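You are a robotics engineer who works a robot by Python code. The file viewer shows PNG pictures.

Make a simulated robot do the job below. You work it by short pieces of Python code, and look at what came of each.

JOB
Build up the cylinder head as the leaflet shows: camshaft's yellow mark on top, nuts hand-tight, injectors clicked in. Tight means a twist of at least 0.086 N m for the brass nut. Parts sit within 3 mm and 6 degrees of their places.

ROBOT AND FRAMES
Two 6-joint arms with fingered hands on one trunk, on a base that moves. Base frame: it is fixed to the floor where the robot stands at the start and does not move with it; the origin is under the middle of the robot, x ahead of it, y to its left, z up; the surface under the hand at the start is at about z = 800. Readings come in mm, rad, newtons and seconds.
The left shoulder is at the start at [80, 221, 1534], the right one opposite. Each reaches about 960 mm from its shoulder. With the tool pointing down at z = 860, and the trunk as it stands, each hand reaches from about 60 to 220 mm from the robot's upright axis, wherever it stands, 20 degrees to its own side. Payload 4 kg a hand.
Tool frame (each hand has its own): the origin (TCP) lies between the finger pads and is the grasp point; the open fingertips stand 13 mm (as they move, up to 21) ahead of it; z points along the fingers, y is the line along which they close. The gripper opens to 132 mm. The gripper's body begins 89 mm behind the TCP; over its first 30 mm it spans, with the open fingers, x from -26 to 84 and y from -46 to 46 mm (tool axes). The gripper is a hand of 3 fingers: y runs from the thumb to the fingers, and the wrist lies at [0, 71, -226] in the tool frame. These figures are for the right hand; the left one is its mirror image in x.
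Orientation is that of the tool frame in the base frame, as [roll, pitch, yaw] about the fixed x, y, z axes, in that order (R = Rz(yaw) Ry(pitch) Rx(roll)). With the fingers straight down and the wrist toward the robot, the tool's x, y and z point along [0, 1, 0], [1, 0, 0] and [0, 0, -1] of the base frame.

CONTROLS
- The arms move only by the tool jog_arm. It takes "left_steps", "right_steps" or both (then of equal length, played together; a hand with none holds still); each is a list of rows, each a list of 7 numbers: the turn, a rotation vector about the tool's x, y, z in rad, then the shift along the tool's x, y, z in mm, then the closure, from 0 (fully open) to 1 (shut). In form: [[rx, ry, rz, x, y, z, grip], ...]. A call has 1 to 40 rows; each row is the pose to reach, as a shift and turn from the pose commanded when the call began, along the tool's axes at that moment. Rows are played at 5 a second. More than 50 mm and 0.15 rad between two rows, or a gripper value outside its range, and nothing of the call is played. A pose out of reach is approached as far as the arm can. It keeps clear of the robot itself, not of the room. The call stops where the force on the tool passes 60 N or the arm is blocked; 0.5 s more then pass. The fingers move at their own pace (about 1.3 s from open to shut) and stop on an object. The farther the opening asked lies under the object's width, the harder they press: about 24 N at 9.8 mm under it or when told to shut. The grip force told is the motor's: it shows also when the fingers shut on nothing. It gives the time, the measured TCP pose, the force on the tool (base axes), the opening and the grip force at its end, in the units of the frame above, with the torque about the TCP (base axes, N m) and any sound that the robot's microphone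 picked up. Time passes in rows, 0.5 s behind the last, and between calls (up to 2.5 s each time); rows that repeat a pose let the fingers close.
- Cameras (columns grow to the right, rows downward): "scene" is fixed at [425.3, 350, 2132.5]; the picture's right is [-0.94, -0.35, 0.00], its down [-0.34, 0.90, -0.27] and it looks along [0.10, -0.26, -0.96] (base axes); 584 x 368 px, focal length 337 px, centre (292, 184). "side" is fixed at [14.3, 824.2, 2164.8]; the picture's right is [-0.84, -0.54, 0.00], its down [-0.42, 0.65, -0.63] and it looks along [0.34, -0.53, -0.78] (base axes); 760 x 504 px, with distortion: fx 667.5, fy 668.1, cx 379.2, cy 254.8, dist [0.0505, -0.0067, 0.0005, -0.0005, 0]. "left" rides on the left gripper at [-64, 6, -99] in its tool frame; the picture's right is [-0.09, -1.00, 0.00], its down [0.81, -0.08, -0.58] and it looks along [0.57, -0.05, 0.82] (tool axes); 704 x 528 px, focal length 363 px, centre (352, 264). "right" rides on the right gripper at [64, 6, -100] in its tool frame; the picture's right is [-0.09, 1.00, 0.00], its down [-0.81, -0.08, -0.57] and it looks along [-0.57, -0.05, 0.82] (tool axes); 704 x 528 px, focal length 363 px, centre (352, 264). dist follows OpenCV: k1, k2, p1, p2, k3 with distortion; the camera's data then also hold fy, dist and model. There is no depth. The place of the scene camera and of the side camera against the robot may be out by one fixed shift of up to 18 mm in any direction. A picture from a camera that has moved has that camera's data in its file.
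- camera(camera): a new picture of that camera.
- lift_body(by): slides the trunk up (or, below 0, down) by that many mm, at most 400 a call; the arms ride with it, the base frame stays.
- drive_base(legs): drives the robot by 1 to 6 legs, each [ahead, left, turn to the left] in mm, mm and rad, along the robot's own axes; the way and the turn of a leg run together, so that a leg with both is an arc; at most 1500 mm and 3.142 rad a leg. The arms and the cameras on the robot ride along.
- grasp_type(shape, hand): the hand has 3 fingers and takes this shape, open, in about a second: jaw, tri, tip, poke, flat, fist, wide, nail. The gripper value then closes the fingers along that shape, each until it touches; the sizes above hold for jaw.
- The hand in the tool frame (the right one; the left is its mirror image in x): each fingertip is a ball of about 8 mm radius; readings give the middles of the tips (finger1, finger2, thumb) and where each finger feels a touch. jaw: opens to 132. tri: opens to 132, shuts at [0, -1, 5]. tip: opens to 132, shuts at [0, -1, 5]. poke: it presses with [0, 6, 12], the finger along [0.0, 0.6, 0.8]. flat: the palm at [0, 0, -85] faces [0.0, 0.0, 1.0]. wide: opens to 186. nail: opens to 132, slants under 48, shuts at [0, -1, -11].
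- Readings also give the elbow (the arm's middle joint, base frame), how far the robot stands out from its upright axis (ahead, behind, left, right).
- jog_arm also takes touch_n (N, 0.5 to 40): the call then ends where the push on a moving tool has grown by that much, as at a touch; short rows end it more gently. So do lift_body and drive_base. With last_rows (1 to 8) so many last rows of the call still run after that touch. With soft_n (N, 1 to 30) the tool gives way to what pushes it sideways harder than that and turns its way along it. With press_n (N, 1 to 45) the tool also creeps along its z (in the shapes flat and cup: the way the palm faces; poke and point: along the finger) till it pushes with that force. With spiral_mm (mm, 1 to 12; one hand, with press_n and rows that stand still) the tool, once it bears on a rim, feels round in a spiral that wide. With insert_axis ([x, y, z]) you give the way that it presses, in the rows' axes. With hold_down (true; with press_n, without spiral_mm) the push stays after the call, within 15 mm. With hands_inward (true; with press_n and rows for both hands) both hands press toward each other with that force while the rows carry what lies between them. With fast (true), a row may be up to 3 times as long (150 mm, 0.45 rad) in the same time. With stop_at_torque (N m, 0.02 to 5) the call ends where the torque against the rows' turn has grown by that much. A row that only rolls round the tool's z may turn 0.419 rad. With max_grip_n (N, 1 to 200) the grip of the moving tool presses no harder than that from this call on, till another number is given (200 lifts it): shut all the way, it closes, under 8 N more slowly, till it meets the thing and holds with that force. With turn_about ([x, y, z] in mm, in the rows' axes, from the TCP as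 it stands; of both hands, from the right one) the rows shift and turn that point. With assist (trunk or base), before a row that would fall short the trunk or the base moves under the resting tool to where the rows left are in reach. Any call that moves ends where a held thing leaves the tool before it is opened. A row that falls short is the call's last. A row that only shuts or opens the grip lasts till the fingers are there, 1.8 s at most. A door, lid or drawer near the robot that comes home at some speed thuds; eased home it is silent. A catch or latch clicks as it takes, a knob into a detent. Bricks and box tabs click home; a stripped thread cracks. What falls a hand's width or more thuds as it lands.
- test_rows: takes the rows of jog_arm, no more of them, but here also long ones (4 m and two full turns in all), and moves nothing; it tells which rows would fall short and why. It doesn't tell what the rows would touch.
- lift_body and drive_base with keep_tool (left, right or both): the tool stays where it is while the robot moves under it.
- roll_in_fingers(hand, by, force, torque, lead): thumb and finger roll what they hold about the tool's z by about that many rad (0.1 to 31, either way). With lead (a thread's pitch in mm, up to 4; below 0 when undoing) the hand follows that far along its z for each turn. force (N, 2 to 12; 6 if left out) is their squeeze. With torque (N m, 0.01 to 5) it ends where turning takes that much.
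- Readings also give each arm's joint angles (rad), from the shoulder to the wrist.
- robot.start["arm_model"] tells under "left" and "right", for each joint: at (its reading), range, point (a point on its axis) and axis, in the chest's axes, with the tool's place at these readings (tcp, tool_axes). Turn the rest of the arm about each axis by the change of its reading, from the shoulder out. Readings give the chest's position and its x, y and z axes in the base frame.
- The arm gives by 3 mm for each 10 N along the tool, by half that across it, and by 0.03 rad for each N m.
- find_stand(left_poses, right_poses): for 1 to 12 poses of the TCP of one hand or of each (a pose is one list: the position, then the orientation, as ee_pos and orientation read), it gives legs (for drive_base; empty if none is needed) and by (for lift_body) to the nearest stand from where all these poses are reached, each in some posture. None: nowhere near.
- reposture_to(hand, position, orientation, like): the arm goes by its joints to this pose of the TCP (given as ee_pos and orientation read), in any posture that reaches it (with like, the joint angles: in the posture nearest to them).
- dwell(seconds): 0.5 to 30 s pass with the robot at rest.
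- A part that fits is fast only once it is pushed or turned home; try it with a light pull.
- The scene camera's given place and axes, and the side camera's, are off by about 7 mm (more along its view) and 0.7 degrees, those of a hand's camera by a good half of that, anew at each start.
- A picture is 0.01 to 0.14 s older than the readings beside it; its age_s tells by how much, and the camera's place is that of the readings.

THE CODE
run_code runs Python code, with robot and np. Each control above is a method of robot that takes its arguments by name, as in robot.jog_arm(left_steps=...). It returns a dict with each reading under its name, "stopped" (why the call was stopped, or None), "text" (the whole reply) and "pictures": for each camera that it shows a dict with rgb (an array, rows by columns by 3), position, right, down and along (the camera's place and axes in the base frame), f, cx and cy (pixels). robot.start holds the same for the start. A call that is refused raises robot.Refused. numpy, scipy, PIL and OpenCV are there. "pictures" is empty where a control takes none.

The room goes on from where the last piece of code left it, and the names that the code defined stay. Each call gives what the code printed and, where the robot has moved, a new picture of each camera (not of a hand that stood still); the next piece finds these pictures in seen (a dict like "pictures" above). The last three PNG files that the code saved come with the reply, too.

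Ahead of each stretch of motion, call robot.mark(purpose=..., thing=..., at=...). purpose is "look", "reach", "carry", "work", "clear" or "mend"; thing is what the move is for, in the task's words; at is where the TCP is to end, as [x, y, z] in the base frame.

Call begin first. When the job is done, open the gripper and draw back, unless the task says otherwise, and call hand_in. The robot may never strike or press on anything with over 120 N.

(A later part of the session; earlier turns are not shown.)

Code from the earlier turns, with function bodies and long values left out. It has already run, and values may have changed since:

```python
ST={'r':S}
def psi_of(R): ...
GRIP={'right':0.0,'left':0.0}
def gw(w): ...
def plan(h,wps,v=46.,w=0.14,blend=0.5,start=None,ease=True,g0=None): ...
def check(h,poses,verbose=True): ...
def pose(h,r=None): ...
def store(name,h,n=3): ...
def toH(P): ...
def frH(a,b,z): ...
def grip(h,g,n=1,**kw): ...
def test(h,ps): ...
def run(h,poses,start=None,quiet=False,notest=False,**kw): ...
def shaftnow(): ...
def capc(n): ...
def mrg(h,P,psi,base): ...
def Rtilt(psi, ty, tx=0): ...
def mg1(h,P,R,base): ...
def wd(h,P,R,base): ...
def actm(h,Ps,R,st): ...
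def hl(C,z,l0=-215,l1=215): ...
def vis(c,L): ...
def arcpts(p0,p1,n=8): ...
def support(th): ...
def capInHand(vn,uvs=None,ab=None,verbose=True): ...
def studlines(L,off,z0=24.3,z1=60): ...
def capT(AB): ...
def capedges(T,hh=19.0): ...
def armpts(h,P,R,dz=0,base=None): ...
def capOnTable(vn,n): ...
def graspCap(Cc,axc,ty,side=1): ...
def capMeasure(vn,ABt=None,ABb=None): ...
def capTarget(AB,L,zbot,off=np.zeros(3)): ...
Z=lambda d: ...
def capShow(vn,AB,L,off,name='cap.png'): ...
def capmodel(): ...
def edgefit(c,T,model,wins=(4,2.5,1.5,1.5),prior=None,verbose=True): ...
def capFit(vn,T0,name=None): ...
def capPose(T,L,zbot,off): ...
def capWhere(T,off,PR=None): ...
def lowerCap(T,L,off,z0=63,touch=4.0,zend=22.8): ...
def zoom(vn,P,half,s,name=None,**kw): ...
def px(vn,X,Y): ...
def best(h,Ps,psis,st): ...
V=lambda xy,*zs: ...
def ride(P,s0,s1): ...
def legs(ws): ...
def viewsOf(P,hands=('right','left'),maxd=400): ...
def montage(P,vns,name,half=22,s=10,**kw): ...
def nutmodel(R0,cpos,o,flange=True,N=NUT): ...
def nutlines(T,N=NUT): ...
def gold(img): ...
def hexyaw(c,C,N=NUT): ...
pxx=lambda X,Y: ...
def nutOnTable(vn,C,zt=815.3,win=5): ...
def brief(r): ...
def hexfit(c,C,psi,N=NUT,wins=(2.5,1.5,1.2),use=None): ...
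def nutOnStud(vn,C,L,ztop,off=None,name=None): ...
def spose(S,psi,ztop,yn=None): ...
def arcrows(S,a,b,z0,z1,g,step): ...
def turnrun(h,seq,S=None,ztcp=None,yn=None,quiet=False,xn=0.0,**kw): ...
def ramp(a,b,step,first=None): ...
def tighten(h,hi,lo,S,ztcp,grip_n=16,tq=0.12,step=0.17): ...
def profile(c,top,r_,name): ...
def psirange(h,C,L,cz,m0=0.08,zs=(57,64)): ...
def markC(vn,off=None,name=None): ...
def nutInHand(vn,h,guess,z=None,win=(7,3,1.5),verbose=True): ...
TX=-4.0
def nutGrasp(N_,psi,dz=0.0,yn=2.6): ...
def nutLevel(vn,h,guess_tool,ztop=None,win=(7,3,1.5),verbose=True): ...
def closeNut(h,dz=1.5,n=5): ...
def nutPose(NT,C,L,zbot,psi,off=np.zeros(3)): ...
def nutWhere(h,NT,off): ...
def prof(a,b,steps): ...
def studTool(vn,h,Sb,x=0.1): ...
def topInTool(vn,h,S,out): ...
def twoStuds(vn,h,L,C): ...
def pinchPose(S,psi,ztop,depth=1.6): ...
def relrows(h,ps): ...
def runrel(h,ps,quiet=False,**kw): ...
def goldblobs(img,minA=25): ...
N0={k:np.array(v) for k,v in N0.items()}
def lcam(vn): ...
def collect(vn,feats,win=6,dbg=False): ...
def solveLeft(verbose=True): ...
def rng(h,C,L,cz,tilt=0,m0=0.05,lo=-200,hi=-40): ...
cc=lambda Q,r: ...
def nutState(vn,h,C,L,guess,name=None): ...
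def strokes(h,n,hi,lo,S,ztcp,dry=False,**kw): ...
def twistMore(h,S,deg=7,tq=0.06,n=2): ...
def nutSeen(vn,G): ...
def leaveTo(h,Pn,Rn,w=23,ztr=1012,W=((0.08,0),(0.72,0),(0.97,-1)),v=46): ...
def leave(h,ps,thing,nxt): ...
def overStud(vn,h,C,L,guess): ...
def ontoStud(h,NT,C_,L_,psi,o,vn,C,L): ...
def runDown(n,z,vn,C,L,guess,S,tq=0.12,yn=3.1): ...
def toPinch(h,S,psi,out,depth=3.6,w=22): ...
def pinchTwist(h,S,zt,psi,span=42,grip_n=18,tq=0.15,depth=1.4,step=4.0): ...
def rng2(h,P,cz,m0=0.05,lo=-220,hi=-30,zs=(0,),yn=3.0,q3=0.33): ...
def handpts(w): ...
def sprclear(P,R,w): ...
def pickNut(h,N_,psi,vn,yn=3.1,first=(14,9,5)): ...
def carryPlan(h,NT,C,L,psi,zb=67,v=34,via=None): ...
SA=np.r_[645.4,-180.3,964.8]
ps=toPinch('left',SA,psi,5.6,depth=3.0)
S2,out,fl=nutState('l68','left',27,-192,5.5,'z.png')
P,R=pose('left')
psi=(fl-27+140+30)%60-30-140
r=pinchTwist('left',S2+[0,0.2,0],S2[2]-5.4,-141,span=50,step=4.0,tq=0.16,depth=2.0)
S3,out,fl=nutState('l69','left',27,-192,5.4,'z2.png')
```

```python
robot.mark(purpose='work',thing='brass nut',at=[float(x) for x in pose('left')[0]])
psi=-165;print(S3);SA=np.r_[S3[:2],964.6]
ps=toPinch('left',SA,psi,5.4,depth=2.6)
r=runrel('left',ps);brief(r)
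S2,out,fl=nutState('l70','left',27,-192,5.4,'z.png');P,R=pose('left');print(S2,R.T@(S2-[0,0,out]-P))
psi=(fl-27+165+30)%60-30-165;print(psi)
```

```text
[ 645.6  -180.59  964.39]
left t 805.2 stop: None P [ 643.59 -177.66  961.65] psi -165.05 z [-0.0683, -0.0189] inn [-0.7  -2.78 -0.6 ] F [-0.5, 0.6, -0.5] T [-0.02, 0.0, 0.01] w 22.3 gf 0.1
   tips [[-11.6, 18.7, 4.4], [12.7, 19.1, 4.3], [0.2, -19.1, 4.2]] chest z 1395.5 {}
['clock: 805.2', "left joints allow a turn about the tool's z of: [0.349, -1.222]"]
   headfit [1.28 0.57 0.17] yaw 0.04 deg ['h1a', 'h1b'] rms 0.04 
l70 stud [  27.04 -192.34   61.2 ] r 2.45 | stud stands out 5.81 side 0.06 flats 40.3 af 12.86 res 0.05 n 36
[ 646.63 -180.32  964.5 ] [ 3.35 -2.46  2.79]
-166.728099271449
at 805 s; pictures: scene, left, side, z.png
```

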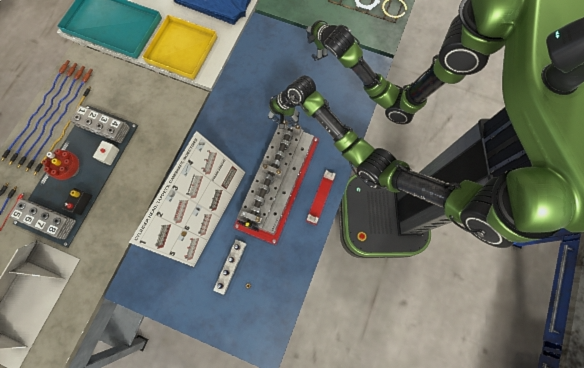

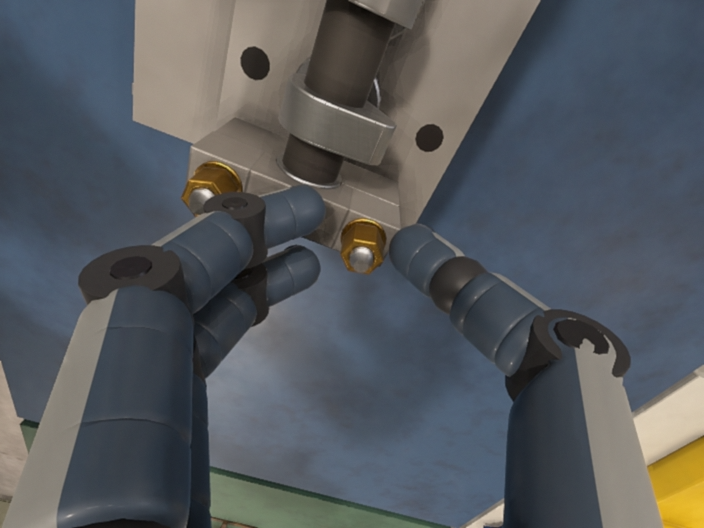

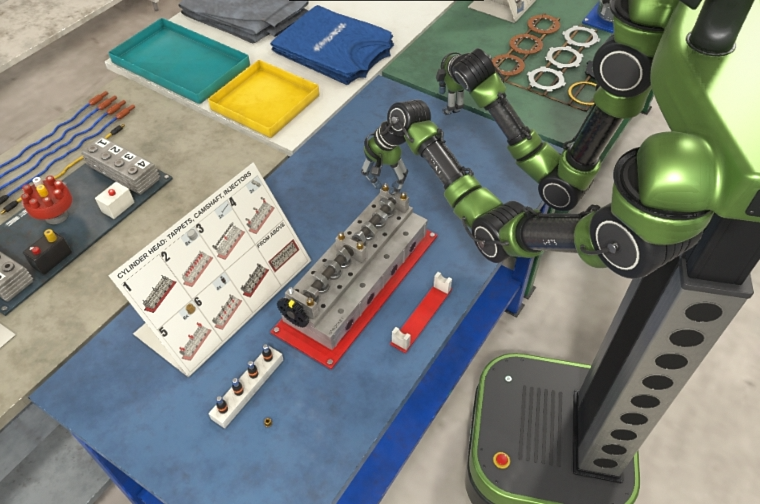

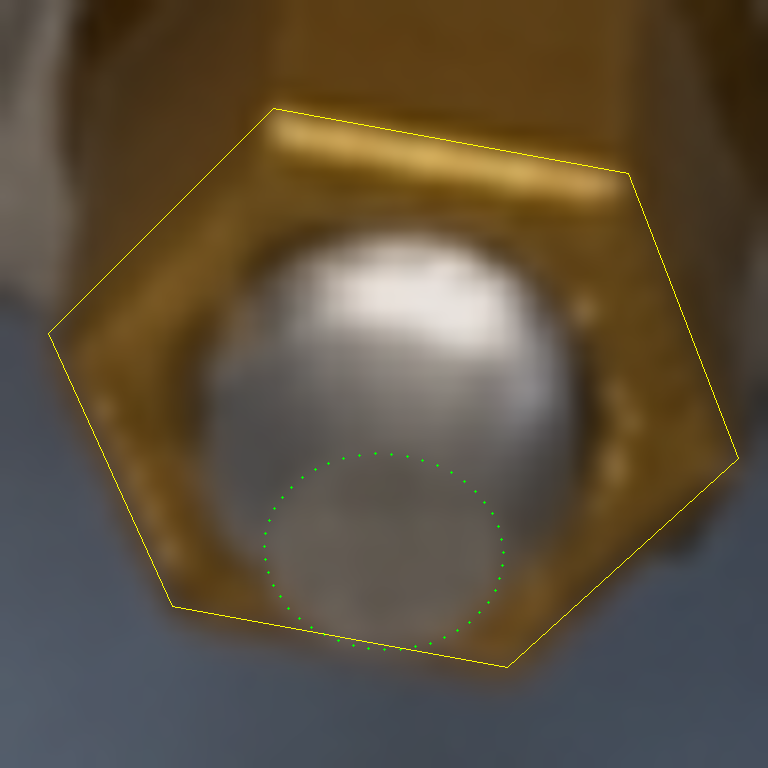

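```python
def pinchChecked(h,S,C,L,psi,vn,span,tq=0.15,depth=2.0,out=5.5,tol=0.9):
    P,R=pinchPose(S,psi,S[2]-out,depth);runrel(h,[(P,R,GRIP[h])])
    S2,o_,fl=nutState(vn,h,C,L,out);P,R=pose(h);t=R.T@(S2-[0,0,out]-P);print('nut in tool',t)
    rows=[(P,R,1.0)]
    if np.abs(t-[6,-0.45,depth]).max()>tol:
        P,R=pinchPose(S2,psi,S2[2]-out,depth);rows=[(P,R,GRIP[h]),(P,R,1.0)]
    runrel(h,rows,max_grip_n=18)
    S3,o_,fl=nutState(vn+'b',h,C,L,out);P,R=pose(h);print('nut in tool, shut',R.T@(S3-[0,0,out]-P))
    return S2,S3
S2,S3=pinchChecked('left',S2,27,-192,-166,'l71',25)
```

```text
left t 806.0 stop: None P [ 644.63 -174.5   960.68] psi -165.97 z [-0.0676, -0.0167] inn [-1.04  0.26 -1.3 ] F [-0.4, 0.7, -0.1] T [-0.01, 0.01, 0.0] w 22.3 gf 0.0
   tips [[-11.6, 18.7, 4.4], [12.7, 19.1, 4.3], [0.2, -19.1, 4.2]] chest z 1395.5 {}
   headfit [1.23 0.   0.37] yaw -0.07 deg ['h1a', 'h1b'] rms 0.05 
l71 stud [  27.09 -192.26   61.2 ] r 2.43 | stud stands out 5.79 side 0.04 flats 40.4 af 12.83 res 0.04 n 36
nut in tool [ 6.6  -0.52  1.44]
left t 807.5 stop: None P [ 645.02 -174.46  960.54] psi -165.93 z [-0.0673, -0.0165] inn [ 1.53  0.18 -0.54] F [3.3, -0.2, 0.7] T [0.05, -0.14, 0.01] w 3.8 gf 17.7
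   tips [[-11.9, -3.3, -0.2], [12.8, 12.0, 6.5], [-0.4, -11.3, 3.7]] chest z 1395.7 {'left_mean force': [0.82, 0.07, 0.2], 'left_touch': [None, [9.3, 6.5, 5.5], [1.3, -10.5, 11.2]], 'right_mean force': [-0.02, 0.0, 0.06]}
   headfit [-0.43 -0.33  0.57] yaw -0.00 deg ['h1a', 'h1b'] rms 0.02 
l71b stud [  27.16 -192.13   61.2 ] r 2.45 | stud stands out 5.62 side 0.46 flats 41.5 af 12.99 res 0.07 n 23
nut in tool, shut [6.35 1.48 1.24]
at 807 s; pictures: scene, left, side
```

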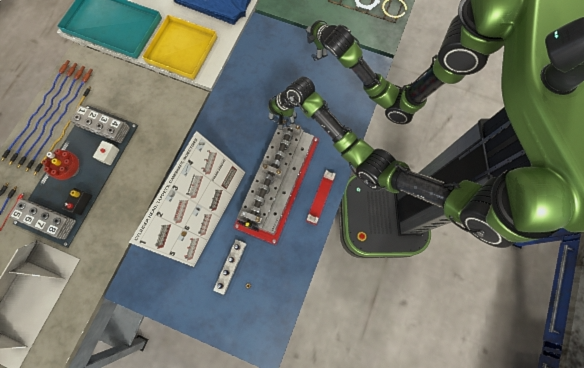

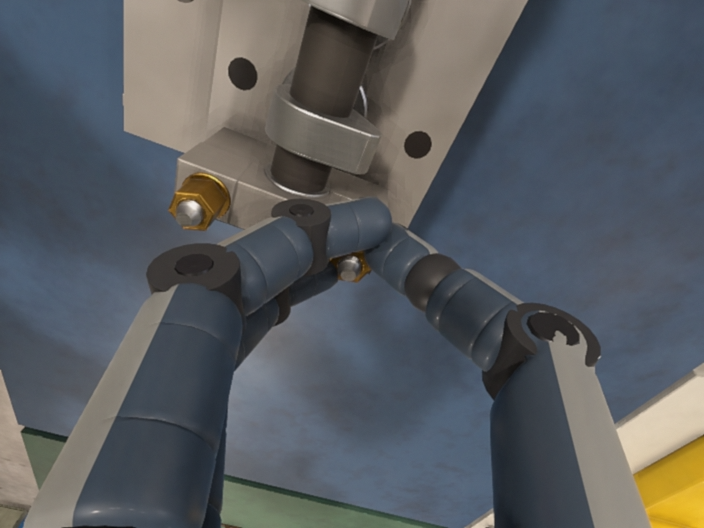

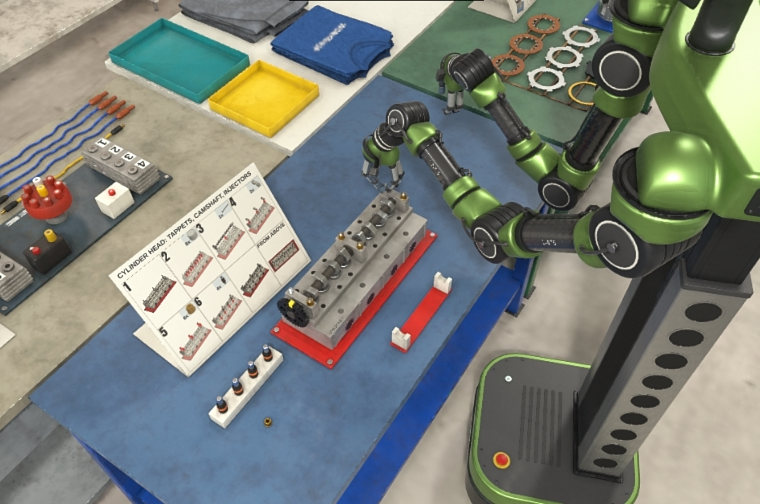

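```python
P,R=pose('left')
r=runrel('left',[(P+[0,0,1.2],R,1.0)]*2)
S3,o_,fl=nutState('l72','left',27,-192,5.6,'z.png');P,R=pose('left');print('nut in tool, shut',R.T@(S3-[0,0,5.6]-P))
```

```text
left t 808.0 stop: None P [ 645.28 -174.44  961.35] psi -165.93 z [-0.0666, -0.016] inn [ 1.07  0.08 -1.57] F [5.9, 0.2, -1.1] T [0.05, -0.14, -0.02] w 3.6 gf 18.2
   tips [[-11.9, -3.3, -0.2], [12.8, 12.0, 6.5], [-0.4, -11.3, 3.7]] chest z 1395.7 {'left_touch': [None, [9.4, 6.6, 4.8], [0.6, -11.1, 12.0]]}
   headfit [-0.09 -0.3   1.29] yaw 0.01 deg ['h1a', 'h1b'] rms 0.03 
l72 stud [  27.2  -192.14   61.2 ] r 2.44 | stud stands out 5.42 side 0.53 flats 41.5 af 13.03 res 0.10 n 25
nut in tool, shut [6.38 1.35 1.42]
at 808 s; pictures: scene, side, z.png
```

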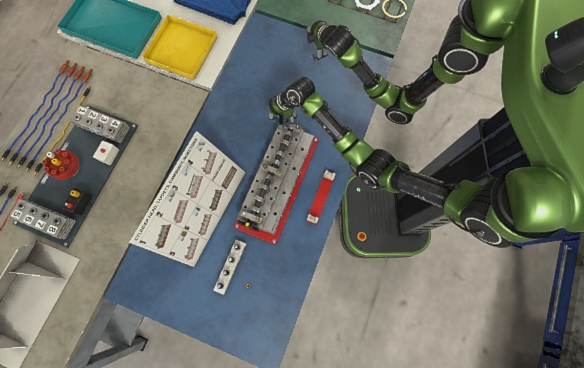

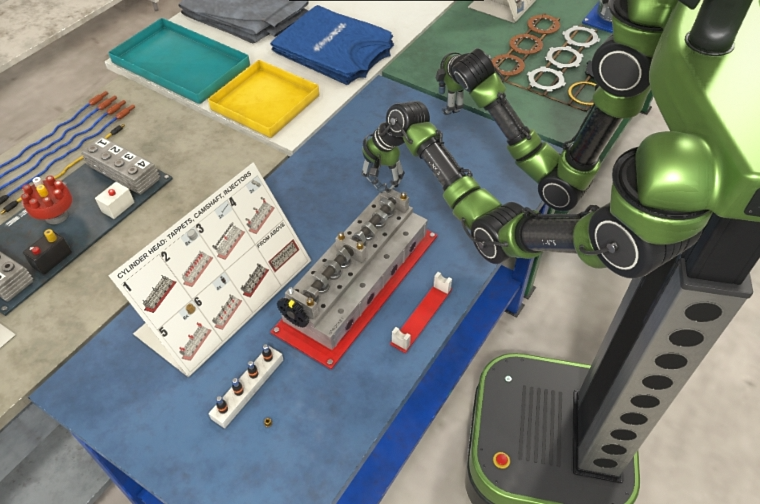

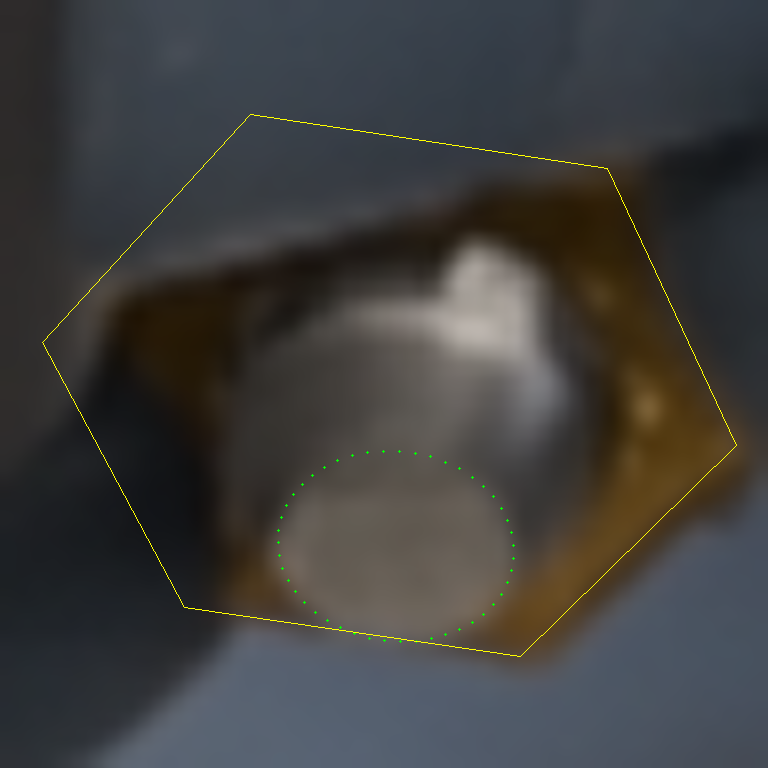

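```python
robot.mark(purpose='mend',thing='brass nut',at=[float(x) for x in pose('left')[0]])
r=grip('left',gw(15))
S2,o_,fl=nutState('l73','left',27,-192,5.6,'z.png');P,R=pose('left');print('nut in tool',R.T@(S2-[0,0,5.6]-P))
```

```text
left t 809.7 stop: None P [ 645.24 -174.57  961.13] psi -165.94 z [-0.0667, -0.016] inn [-0.26 -0.9  -1.47] F [0.3, -0.6, 0.1] T [-0.03, 0.02, -0.01] w 15.5 gf 0.0
   tips [[-12.6, 13.9, 4.3], [12.2, 15.3, 4.7], [0.2, -16.5, 3.7]] chest z 1395.3 {'left_mean force': [0.77, 0.29, -0.23], 'right_mean force': [0.11, -0.04, 0.1]}
   headfit [ 0.72 -0.18  0.78] yaw -0.00 deg ['h1a', 'h1b'] rms 0.02 
l73 stud [  27.16 -192.14   61.2 ] r 2.51 | stud stands out 5.81 side 0.05 flats 40.4 af 12.81 res 0.05 n 34
nut in tool [6.34 0.48 1.65]
at 810 s; pictures: scene, left, side, z.png
```

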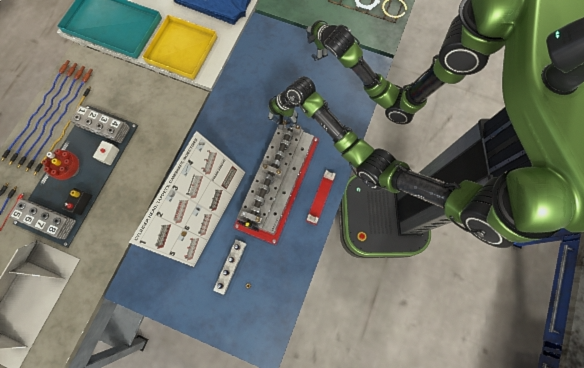

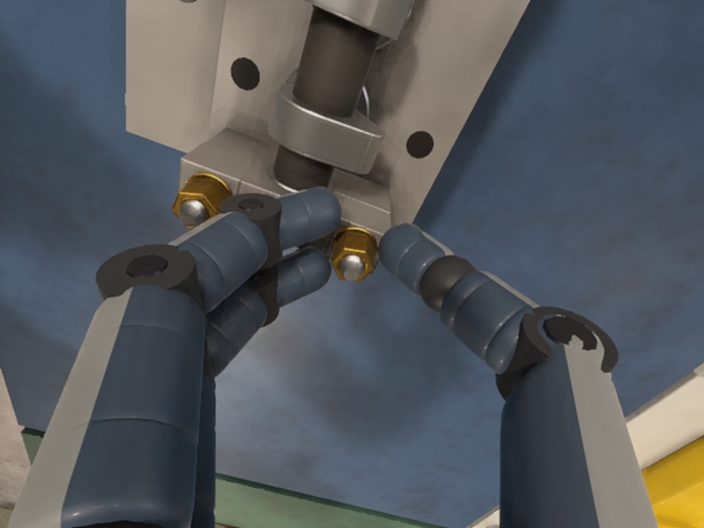

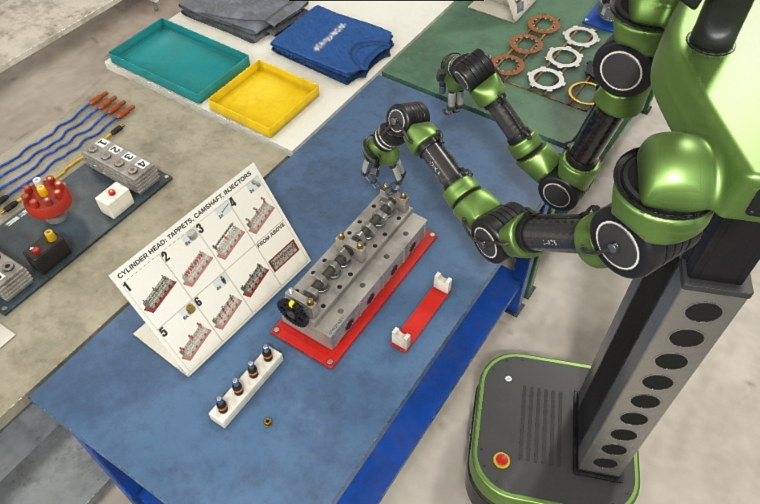

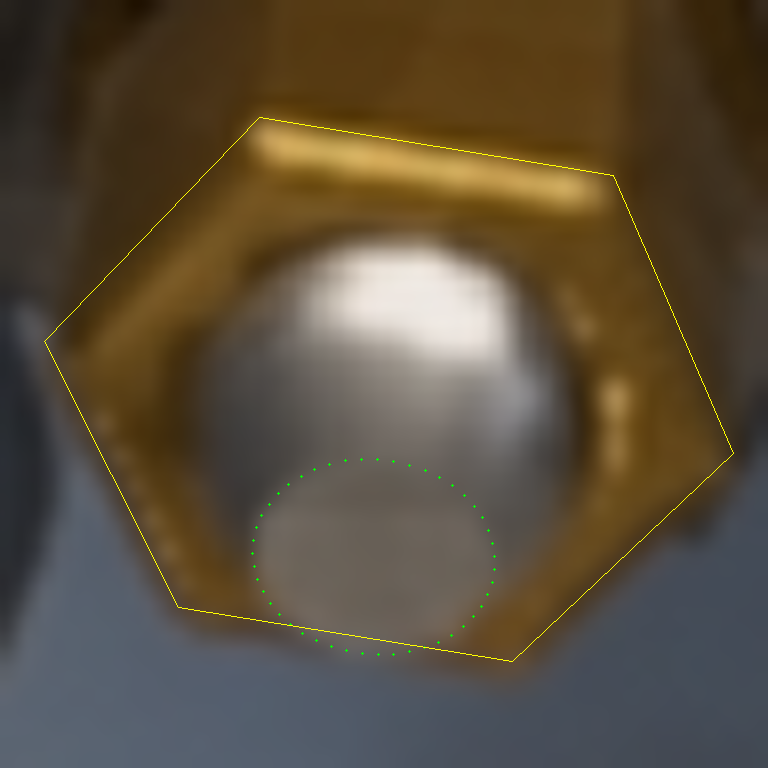

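```python
robot.mark(purpose='work',thing='brass nut',at=[float(x) for x in pose('left')[0]])
S2,S3=pinchChecked('left',S2,27,-192,-166,'l74',25,depth=2.8,out=5.6)
```

```text
left t 810.3 stop: None P [ 644.18 -175.31  962.41] psi -166.00 z [-0.0666, -0.0165] inn [-1.14 -0.77  0.41] F [0.3, -0.6, -0.4] T [-0.02, -0.01, 0.03] w 15.8 gf 0.1
   tips [[-11.8, 15.1, 4.8], [12.2, 15.3, 4.7], [0.2, -16.5, 3.7]] chest z 1395.3 {}
   headfit [ 1.1  -0.15  0.09] yaw -0.03 deg ['h1a', 'h1b'] rms 0.02 
l74 stud [  27.19 -192.15   61.2 ] r 2.49 | stud stands out 5.49 side 0.10 flats 41.0 af 12.70 res 0.09 n 38
nut in tool [ 5.96 -1.26  3.51]
left t 811.6 stop: None P [ 644.07 -175.4   962.35] psi -165.97 z [-0.0668, -0.0157] inn [-0.42 -0.34 -0.23] F [1.1, 0.2, 0.1] T [-0.02, 0.03, -0.01] w 6.4 gf 10.7
   tips [[-11.8, 2.1, 1.9], [11.5, 10.2, 4.2], [-0.3, -11.7, 3.8]] chest z 1394.5 {'left_mean force': [0.59, 0.42, 0.08], 'left_touch': [None, [9.7, 4.8, 5.9], [3.5, -5.3, 4.0]], 'right_mean force': [0.07, 0.13, -0.11]}
   headfit [ 0.52 -0.68  0.7 ] yaw -0.04 deg ['h1a', 'h1b'] rms 0.04 
l74b stud [  27.11 -192.2    61.2 ] r 2.50 | stud stands out 5.78 side 0.57 flats 41.2 af 13.06 res 0.08 n 23
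nut in tool, shut [ 6.3  -0.56  2.89]
at 812 s; pictures: scene, left, side
```

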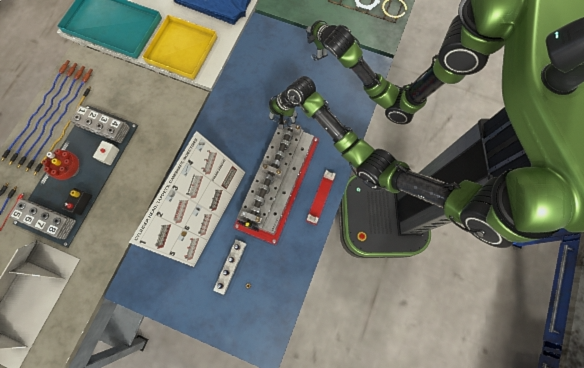

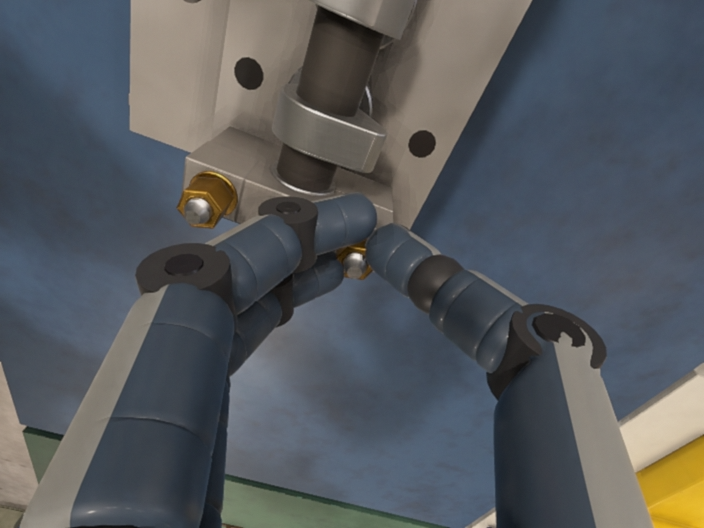

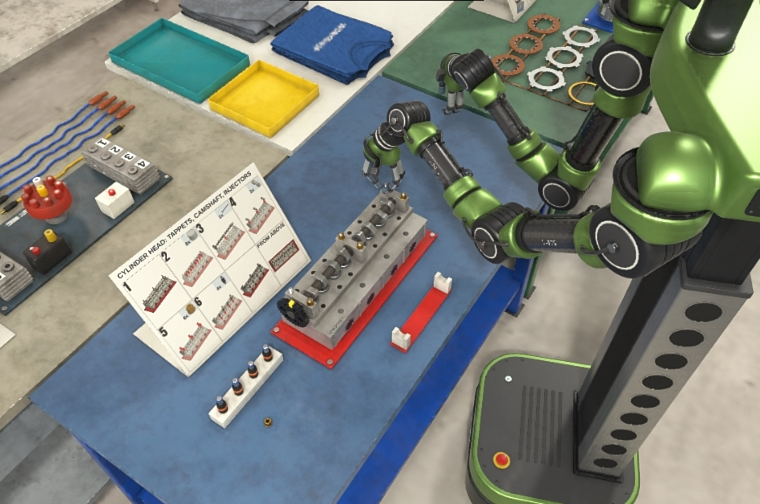

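```python
r=twistMore('left',S3,22,0.14,n=6);brief(r)
S3,out,fl=nutState('l75','left',27,-192,5.6,'z2.png');P,R=pose('left');print('nut in tool',R.T@(S3-[0,0,5.6]-P))
def nutTorque(h,S):
    r=ST['r'];P,R=pose(h);d=(S-P)/1000;F=np.array(r[h+'_ft_force']);return r[h+'_ft_torque'][2]-(d[0]*F[1]-d[1]*F[0])
print('about the stud',nutTorque('left',S3))
```

```text
left t 813.4 stop: stopped in row 6 (left hand): the torque grew by the amount asked; the commanded pose is now the measured one P [ 646.62 -174.35  961.24] psi 176.98 z [-0.0736, 0.0078] inn [-0.51 -0.43  0.18] F [3.2, 1.5, -0.3] T [-0.01, 0.01, 0.14] w 5.5 gf 17.6
   tips [[-12.0, -1.8, 0.2], [11.5, 10.2, 4.2], [0.5, -10.7, 3.3]] chest z 1394.6 {'left_touch': [None, [7.6, 5.8, 4.3], [3.0, -6.7, 3.3]], 'stopped in row 6 (left hand)': 'the torque grew by the amount asked; the commanded pose is now the measured one'}
['clock: 813.4', "left joints allow a turn about the tool's z of: [0.175, -1.396]", 'stopped in row 6 (left hand): the torque grew by the amount asked; the commanded pose is now the measured one']
   headfit [ 1.31  0.07 -0.61] yaw -0.24 deg ['h1a', 'h1b', 'i1'] rms 0.11 
l75 stud [  26.8  -192.56   61.2 ] r 2.53 | stud stands out 6.47 side 0.44 flats 39.5 af 12.86 res 0.06 n 15
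nut in tool [ 6.68 -0.37  3.07]
about the stud 0.11897394698289282
at 813 s; pictures: scene, left, side, z2.png
```

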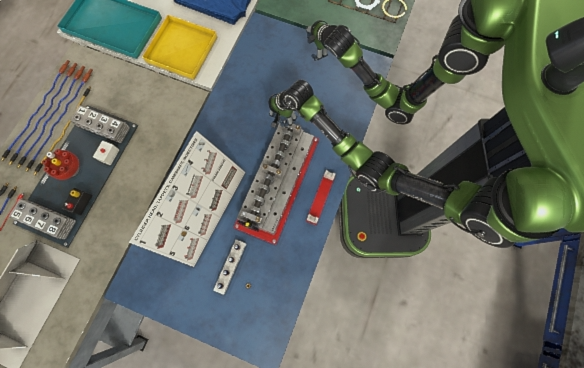

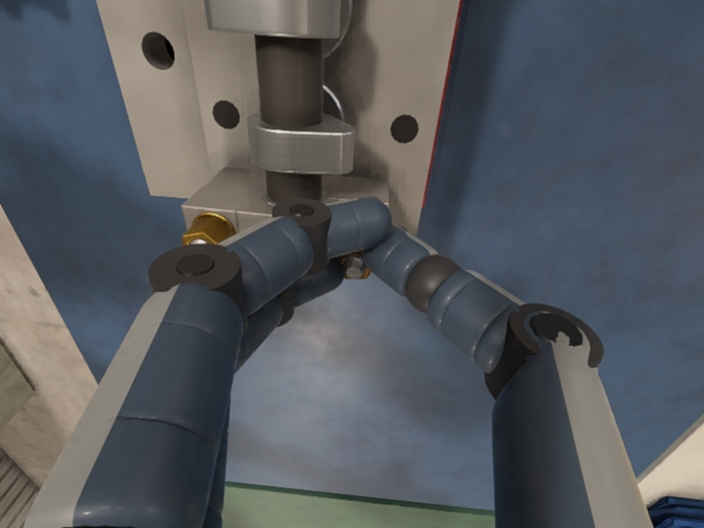

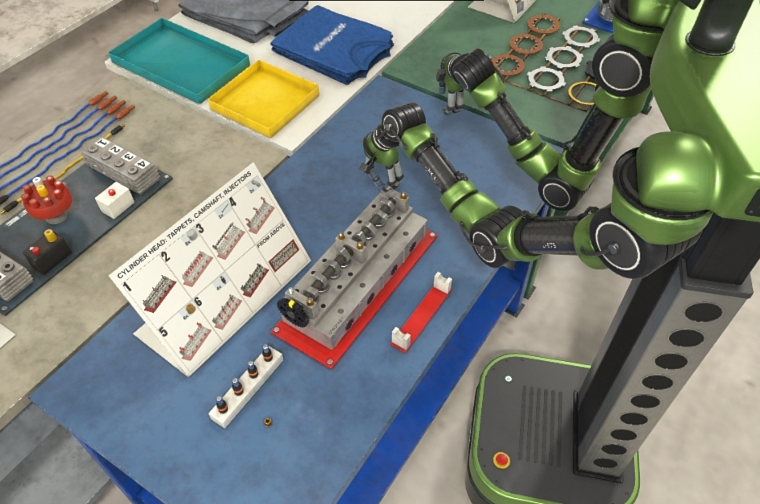

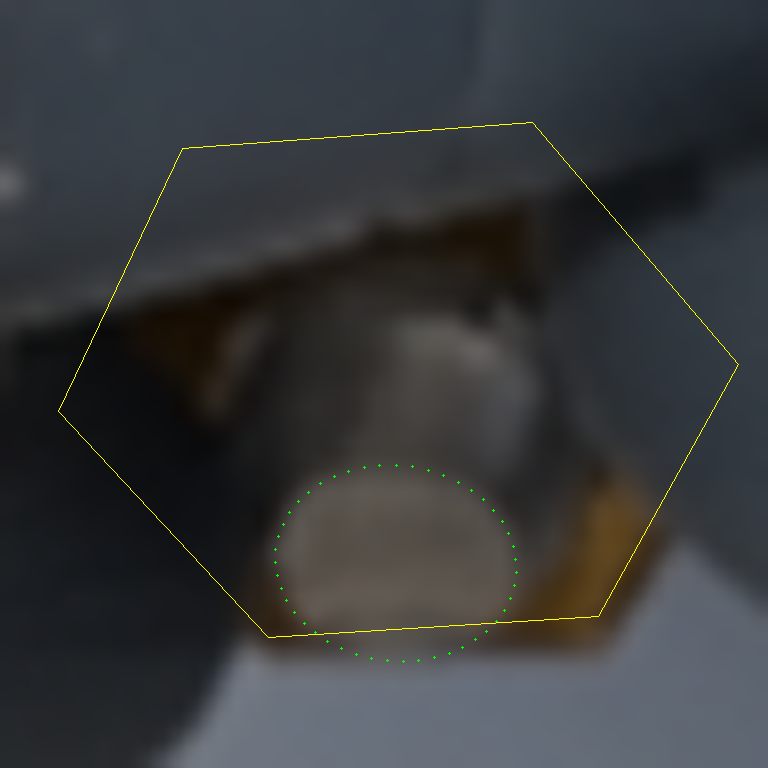

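```python
r=twistMore('left',S3+[-0.5,-0.5,0],3.5,0.07,n=1);brief(r);print('about the stud',nutTorque('left',S3))
store('l76','left');zoom('l76',frH(27,-192,56),30,12,'z.png')
for vn in('l57','l58','l59','l60'):
    try: print(vn,nutSeen(vn,N0['nutD']))
    except Exception as e: print(vn,e)
```

```text
left t 814.0 stop: None P [ 646.84 -174.38  961.37] psi 173.50 z [-0.0727, 0.0125] inn [-0.89  0.1   0.5 ] F [1.1, 0.9, 0.0] T [-0.04, 0.01, 0.21] w 5.4 gf 18.1
   tips [[-12.0, -1.8, 0.2], [11.5, 10.2, 4.2], [0.5, -10.7, 3.3]] chest z 1394.5 {'left_touch': [None, [7.8, 6.6, 5.3], [2.3, -6.8, 3.5]]}
['clock: 814.0', "left joints allow a turn about the tool's z of: [0.0, -1.571]"]
about the stud 0.20308059059954525
l57 (array([559.08, 433.26, 814.6 ]), np.float64(3.95), 0.13, np.float64(40.0))
l58 (array([556.96, 432.81, 814.6 ]), np.float64(4.43), 0.49, np.float64(38.0))
l59 (array([557.4 , 433.39, 814.6 ]), np.float64(4.6), 0.43, np.float64(40.0))
l60 (array([558.46, 433.28, 814.6 ]), np.float64(4.65), 0.44, np.float64(42.0))
at 814 s; pictures: scene, left, side, z.png
```

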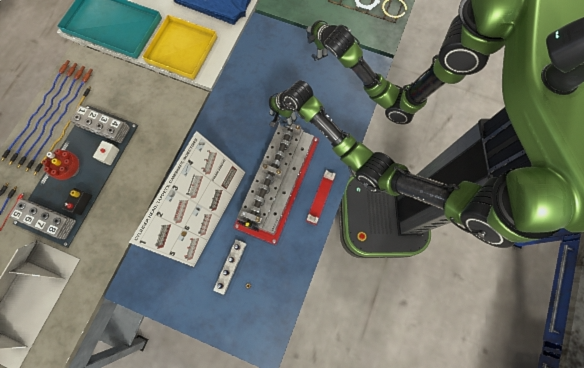

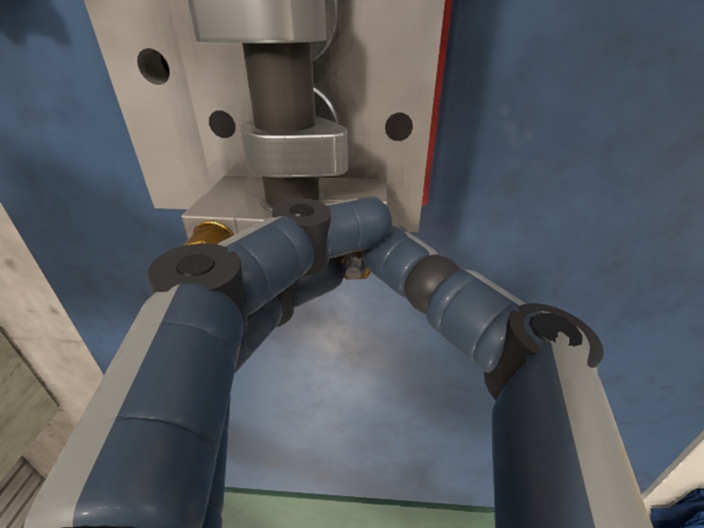

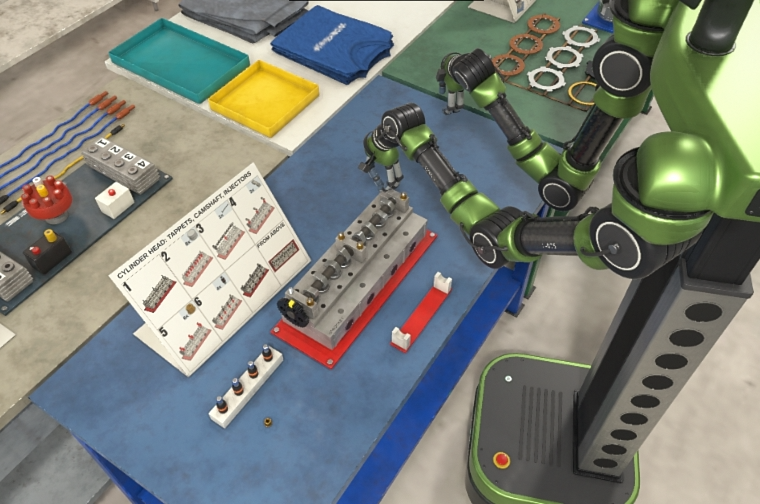

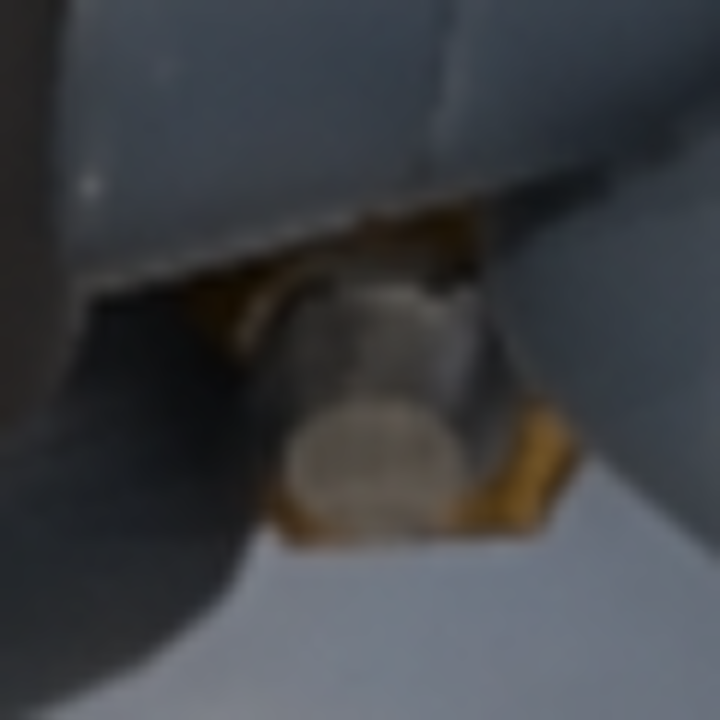

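```python
ND=np.array([559.0,433.2,814.6])
Pn,Rn=nutGrasp(ND,-80,20,3.1)
P,R=pose('left');g=gw(23)
ps=[(P,R,g),(P+[0,0,14],R,g)]
wps=[(np.r_[(P+(Pn-P)*u)[:2]+[dx,0],z],Rtilt(a,0,TX),g) for u,dx,z,a in((0.07,-6,1003,-178),(0.74,-25,1003,-110),(0.97,-3,890,-88))]+[(Pn,Rn,g)]
ps+=plan('left',wps,start=ps[-1][:2],g0=g)
for p in ps: print(np.round(p[0]),np.round(toH(p[0])),round(psi_of(p[1])),round(sprclear(p[0],p[1],23)))
m=check('left',ps);ok=test('left',ps)
if ok and m>0.02:
    r=leave('left',ps,'brass nut','brass nut');print(r['stopped'])
    store('l77','left');q=nutSeen('l77',ND);print(q)
```

```text
[ 647. -174.  961.] [  28. -186.   58.] 173 380
[ 647. -174.  975.] [  28. -186.   72.] 173 381
[ 641. -152.  989.] [  22. -164.   85.] 178 363
[ 631. -113. 1002.] [  12. -125.   98.] -175 328
[ 623.  -70. 1003.] [  2. -82. 100.] -168 288
[ 615.  -27. 1003.] [ -7. -39. 100.] -161 241
[ 606.   17. 1003.] [-16.   4. 100.] -153 194
[ 598.   60. 1003.] [-25.  48. 100.] -146 149
[ 590.  103. 1003.] [-34.  91. 100.] -139 106
[ 581.  147. 1003.] [-44. 134. 100.] -132 68
[ 573.  190. 1003.] [-53. 177. 100.] -124 39
[ 565.  234. 1003.] [-62. 221. 100.] -117 39
[558. 275. 997.] [-69. 262.  94.] -110 45
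[557. 312. 975.] [-71. 298.  72.] -105 52
[557. 346. 948.] [-72. 333.  45.] -99 67
[558. 380. 920.] [-72. 367.  17.] -94 89
[558. 412. 890.] [-72. 398. -13.] -88 118
[558. 431. 852.] [-72. 417. -52.] -82 139
[558. 436. 835.] [-72. 423. -68.] -80 147
19 rows; min margin 0.12 j6 at row 1; elbow min 1079; max joint step 0.26
left t 815.2 stop: None P [ 646.73 -174.44  961.38] psi 173.47 z [-0.0723, 0.0128] inn [-0.68 -0.41  0.12] F [0.0, -1.0, 0.4] T [-0.01, 0.01, -0.01] w 26.0 gf 0.1
   tips [[-12.0, 17.7, 4.5], [12.1, 19.8, 5.6], [0.4, -21.5, 4.1]] chest z 1394.5 {'left_mean force': [0.7, 0.42, -0.16], 'right_mean force': [-0.22, 0.09, 0.13]}
left t 820.3 stop: None P [559.61 435.63 835.36] psi -80.07 z [0.0132, -0.0696] inn [ 1.64 -0.89  0.65] F [0.3, -0.5, 0.8] T [0.01, 0.01, 0.0] w 24.6 gf 0.1
   tips [[-12.2, 18.4, 5.8], [12.1, 19.8, 5.6], [0.4, -21.5, 4.1]] chest z 1393.6 {}
None
(array([559.75, 433.01, 814.6 ]), np.float64(4.09), 0.12, np.float64(42.0))
at 820 s; pictures: scene, left, side
```

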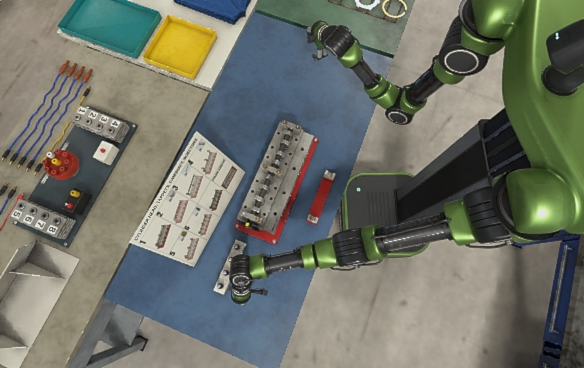

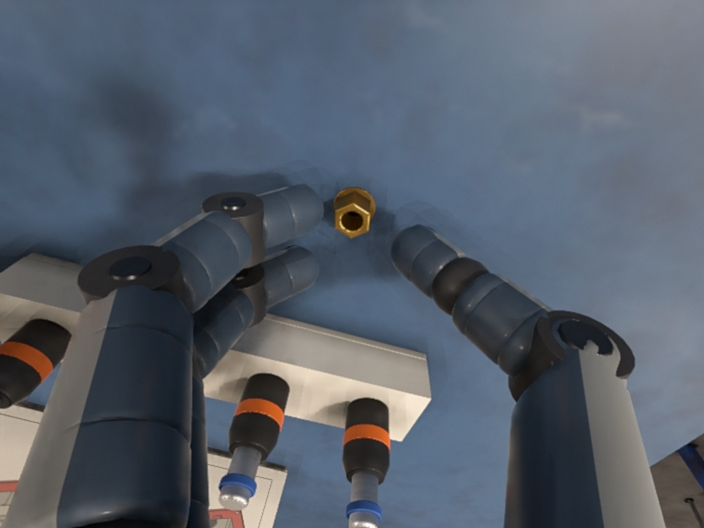

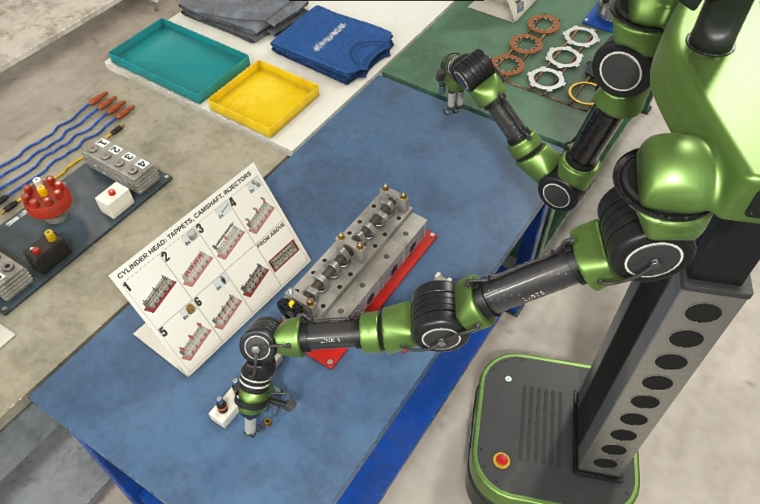

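```python
ND=q[0].copy();store('l77','left',8)
r,t=pickNut('left',ND,-79,'l78',first=(15,9.5,5))
if r['stopped'] and abs(t[0])<1.3 and 1.5<t[1]<4.8 and t[2]<2.2:
    r=closeNut('left');store('l79','left');t=nutLevel('l79','left',(0,4.0,0.8));zoom('l79',ND,70,6,'z.png')
```

```text
left t 822.3 stop: stopped in row 7 (left hand): the force on the tool changed by as much as was asked; the commanded pose now lies on the row's line, as far along as the tool got P [559.32 436.58 816.44] psi -79.01 z [0.0132, -0.0687] inn [ 1.07  1.05 -0.43] F [-0.5, -0.2, 3.1] T [0.07, 0.01, 0.02] w 22.5 gf 0.0
   tips [[-12.2, 18.4, 5.8], [12.1, 19.8, 5.6], [0.0, -19.3, 4.4]] chest z 1393.6 {'left_touch': [None, None, [0.5, -21.8, 15.6]], 'stopped in row 7 (left hand)': "the force on the tool changed by as much as was asked; the commanded pose now lies on the row's line, as far along as the tool got"}
stopped in row 7 (left hand): the force on the tool changed by as much as was asked; the commanded pose now lies on the row's line, as far along as the tool got
l78 nut hole in tool [-1.25  2.88  2.05] [4.92, 0.36, 50.0]
left t 824.2 stop: None P [559.29 436.41 814.63] psi -79.04 z [0.0132, -0.0695] inn [-0.13 -0.69 -1.25] F [0.5, -0.1, -0.2] T [0.04, 0.0, 0.04] w 8.4 gf 4.9
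   tips [[-11.5, 9.9, 4.3], [12.1, 11.7, 3.6], [-0.8, -9.7, 3.1]] chest z 1393.6 {'left_touch': [[-6.2, 8.3, 3.9], [5.9, 8.2, 3.6], [0.1, -3.3, 4.7]]}
l79 nut hole in tool [0.14 4.41 0.83] [4.17, 0.13, 71.0]
at 824 s; pictures: scene, left, side, z.png
```

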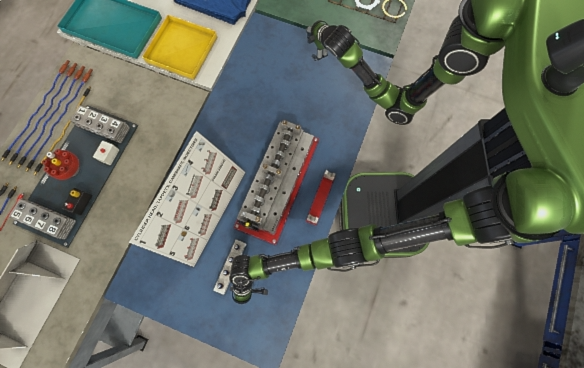

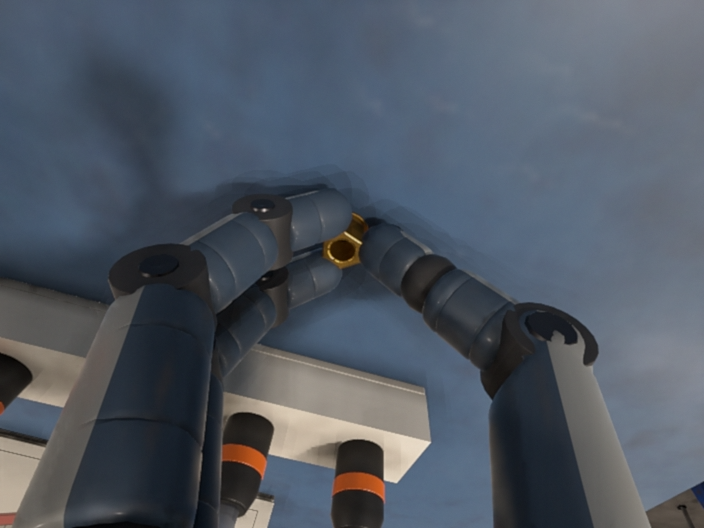

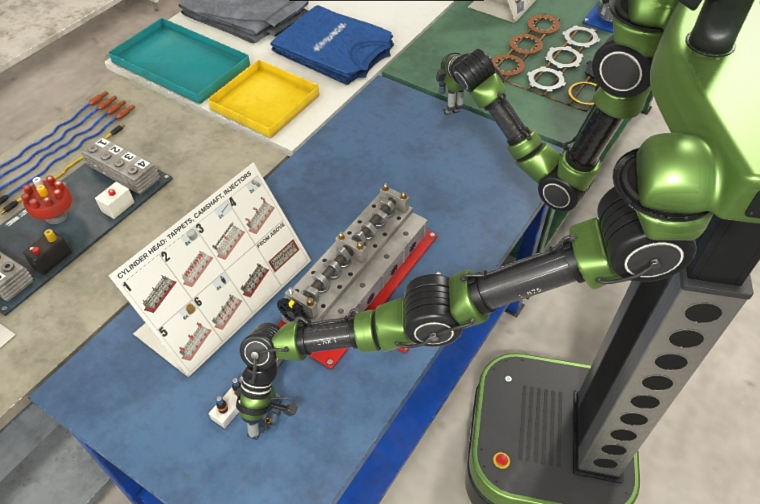

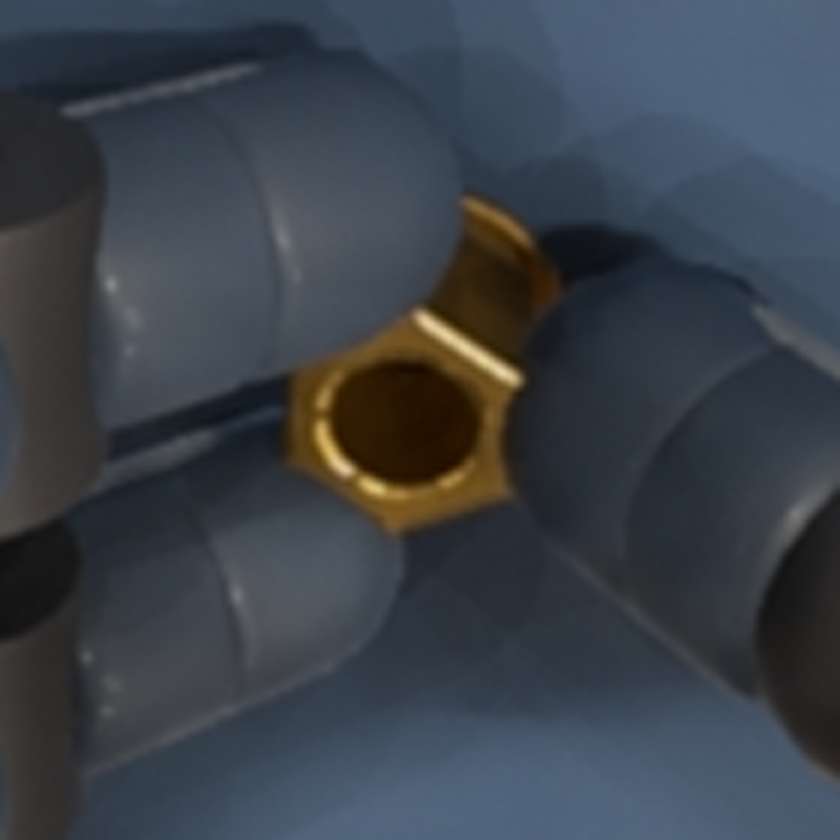

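```python
NT=np.array([-0.1,4.2,1.0])
pc=carryPlan('left',NT,27,192,-102,zb=68,via=[(0.1,905),(0.5,1003),(0.95,1003)])
for p in pc: print(np.round(p[0]),np.round(toH(p[0])),round(psi_of(p[1])),round(sprclear(p[0],p[1],6)))
m=check('left',pc);assert m>0.02
robot.mark(purpose='carry',thing='brass nut',at=[float(x) for x in pc[-1][0]])
r=run('left',pc);print(r['stopped'])
NT,o=overStud('l80','left',27,192,(0,4.2,1.0));markC('l80',o)
```

```text
[559. 436. 821.] [-72. 423. -82.] -79 158
[559. 436. 831.] [-72. 423. -72.] -79 156
[562. 431. 849.] [-69. 418. -54.] -80 148
[566. 421. 879.] [-65. 408. -24.] -81 136
[571. 409. 907.] [-59. 396.   4.] -82 123
[579. 389. 931.] [-51. 376.  28.] -84 106
[587. 368. 953.] [-42. 356.  50.] -86 88
[596. 347. 976.] [-33. 335.  73.] -88 77
[605. 325. 995.] [-23. 313.  92.] -90 67
[ 616.  299. 1003.] [-12. 287. 100.] -93 48
[ 629.  269. 1003.] [  1. 257. 100.] -96 28
[ 641.  240. 1002.] [ 14. 228.  99.] -99 22
[651. 215. 993.] [ 25. 204.  90.] -101 17
[654. 208. 985.] [ 28. 196.  81.] -102 14
14 rows; min margin 0.32 j5 at row 9; elbow min 1135; max joint step 0.15
left t 828.2 stop: None P [654.67 207.04 984.02] psi -102.07 z [-0.0164, -0.0687] inn [ 0.84 -0.7  -0.73] F [-0.4, 0.0, -0.5] T [0.02, 0.02, 0.0] w 8.3 gf 5.4
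   tips [[-11.5, 9.9, 4.3], [12.1, 10.9, 3.4], [-0.1, -9.5, 2.8]] chest z 1394.5 {'left_touch': [[-6.0, 7.4, 4.4], [6.4, 8.7, 4.0], [0.2, -2.4, 2.7]]}
None
   headfit [0.44 0.51 0.67] yaw 0.01 deg ['h4a', 'h4b', 'h5a', 'h5b', 'h6b'] rms 0.05 
l80 nut hole in tool [0.18 4.51 1.02] [4.24, 0.14, 66.0]
NT [-0.2   4.53  0.44] nut at [ 27.01 190.74  67.41]
cap hole [ 27.13 192.02  43.3 ] (np.float64(4.671688053033512), 0.2891600092843306, 47)
other stud [-27.   191.91  61.2 ] (np.float64(2.481321722134589), 0.09256727769200618, 72)
l80 mark turned by -2.75 deg (miss 0.4 px, area 1134)
at 828 s; pictures: scene, left, side, z.png
```

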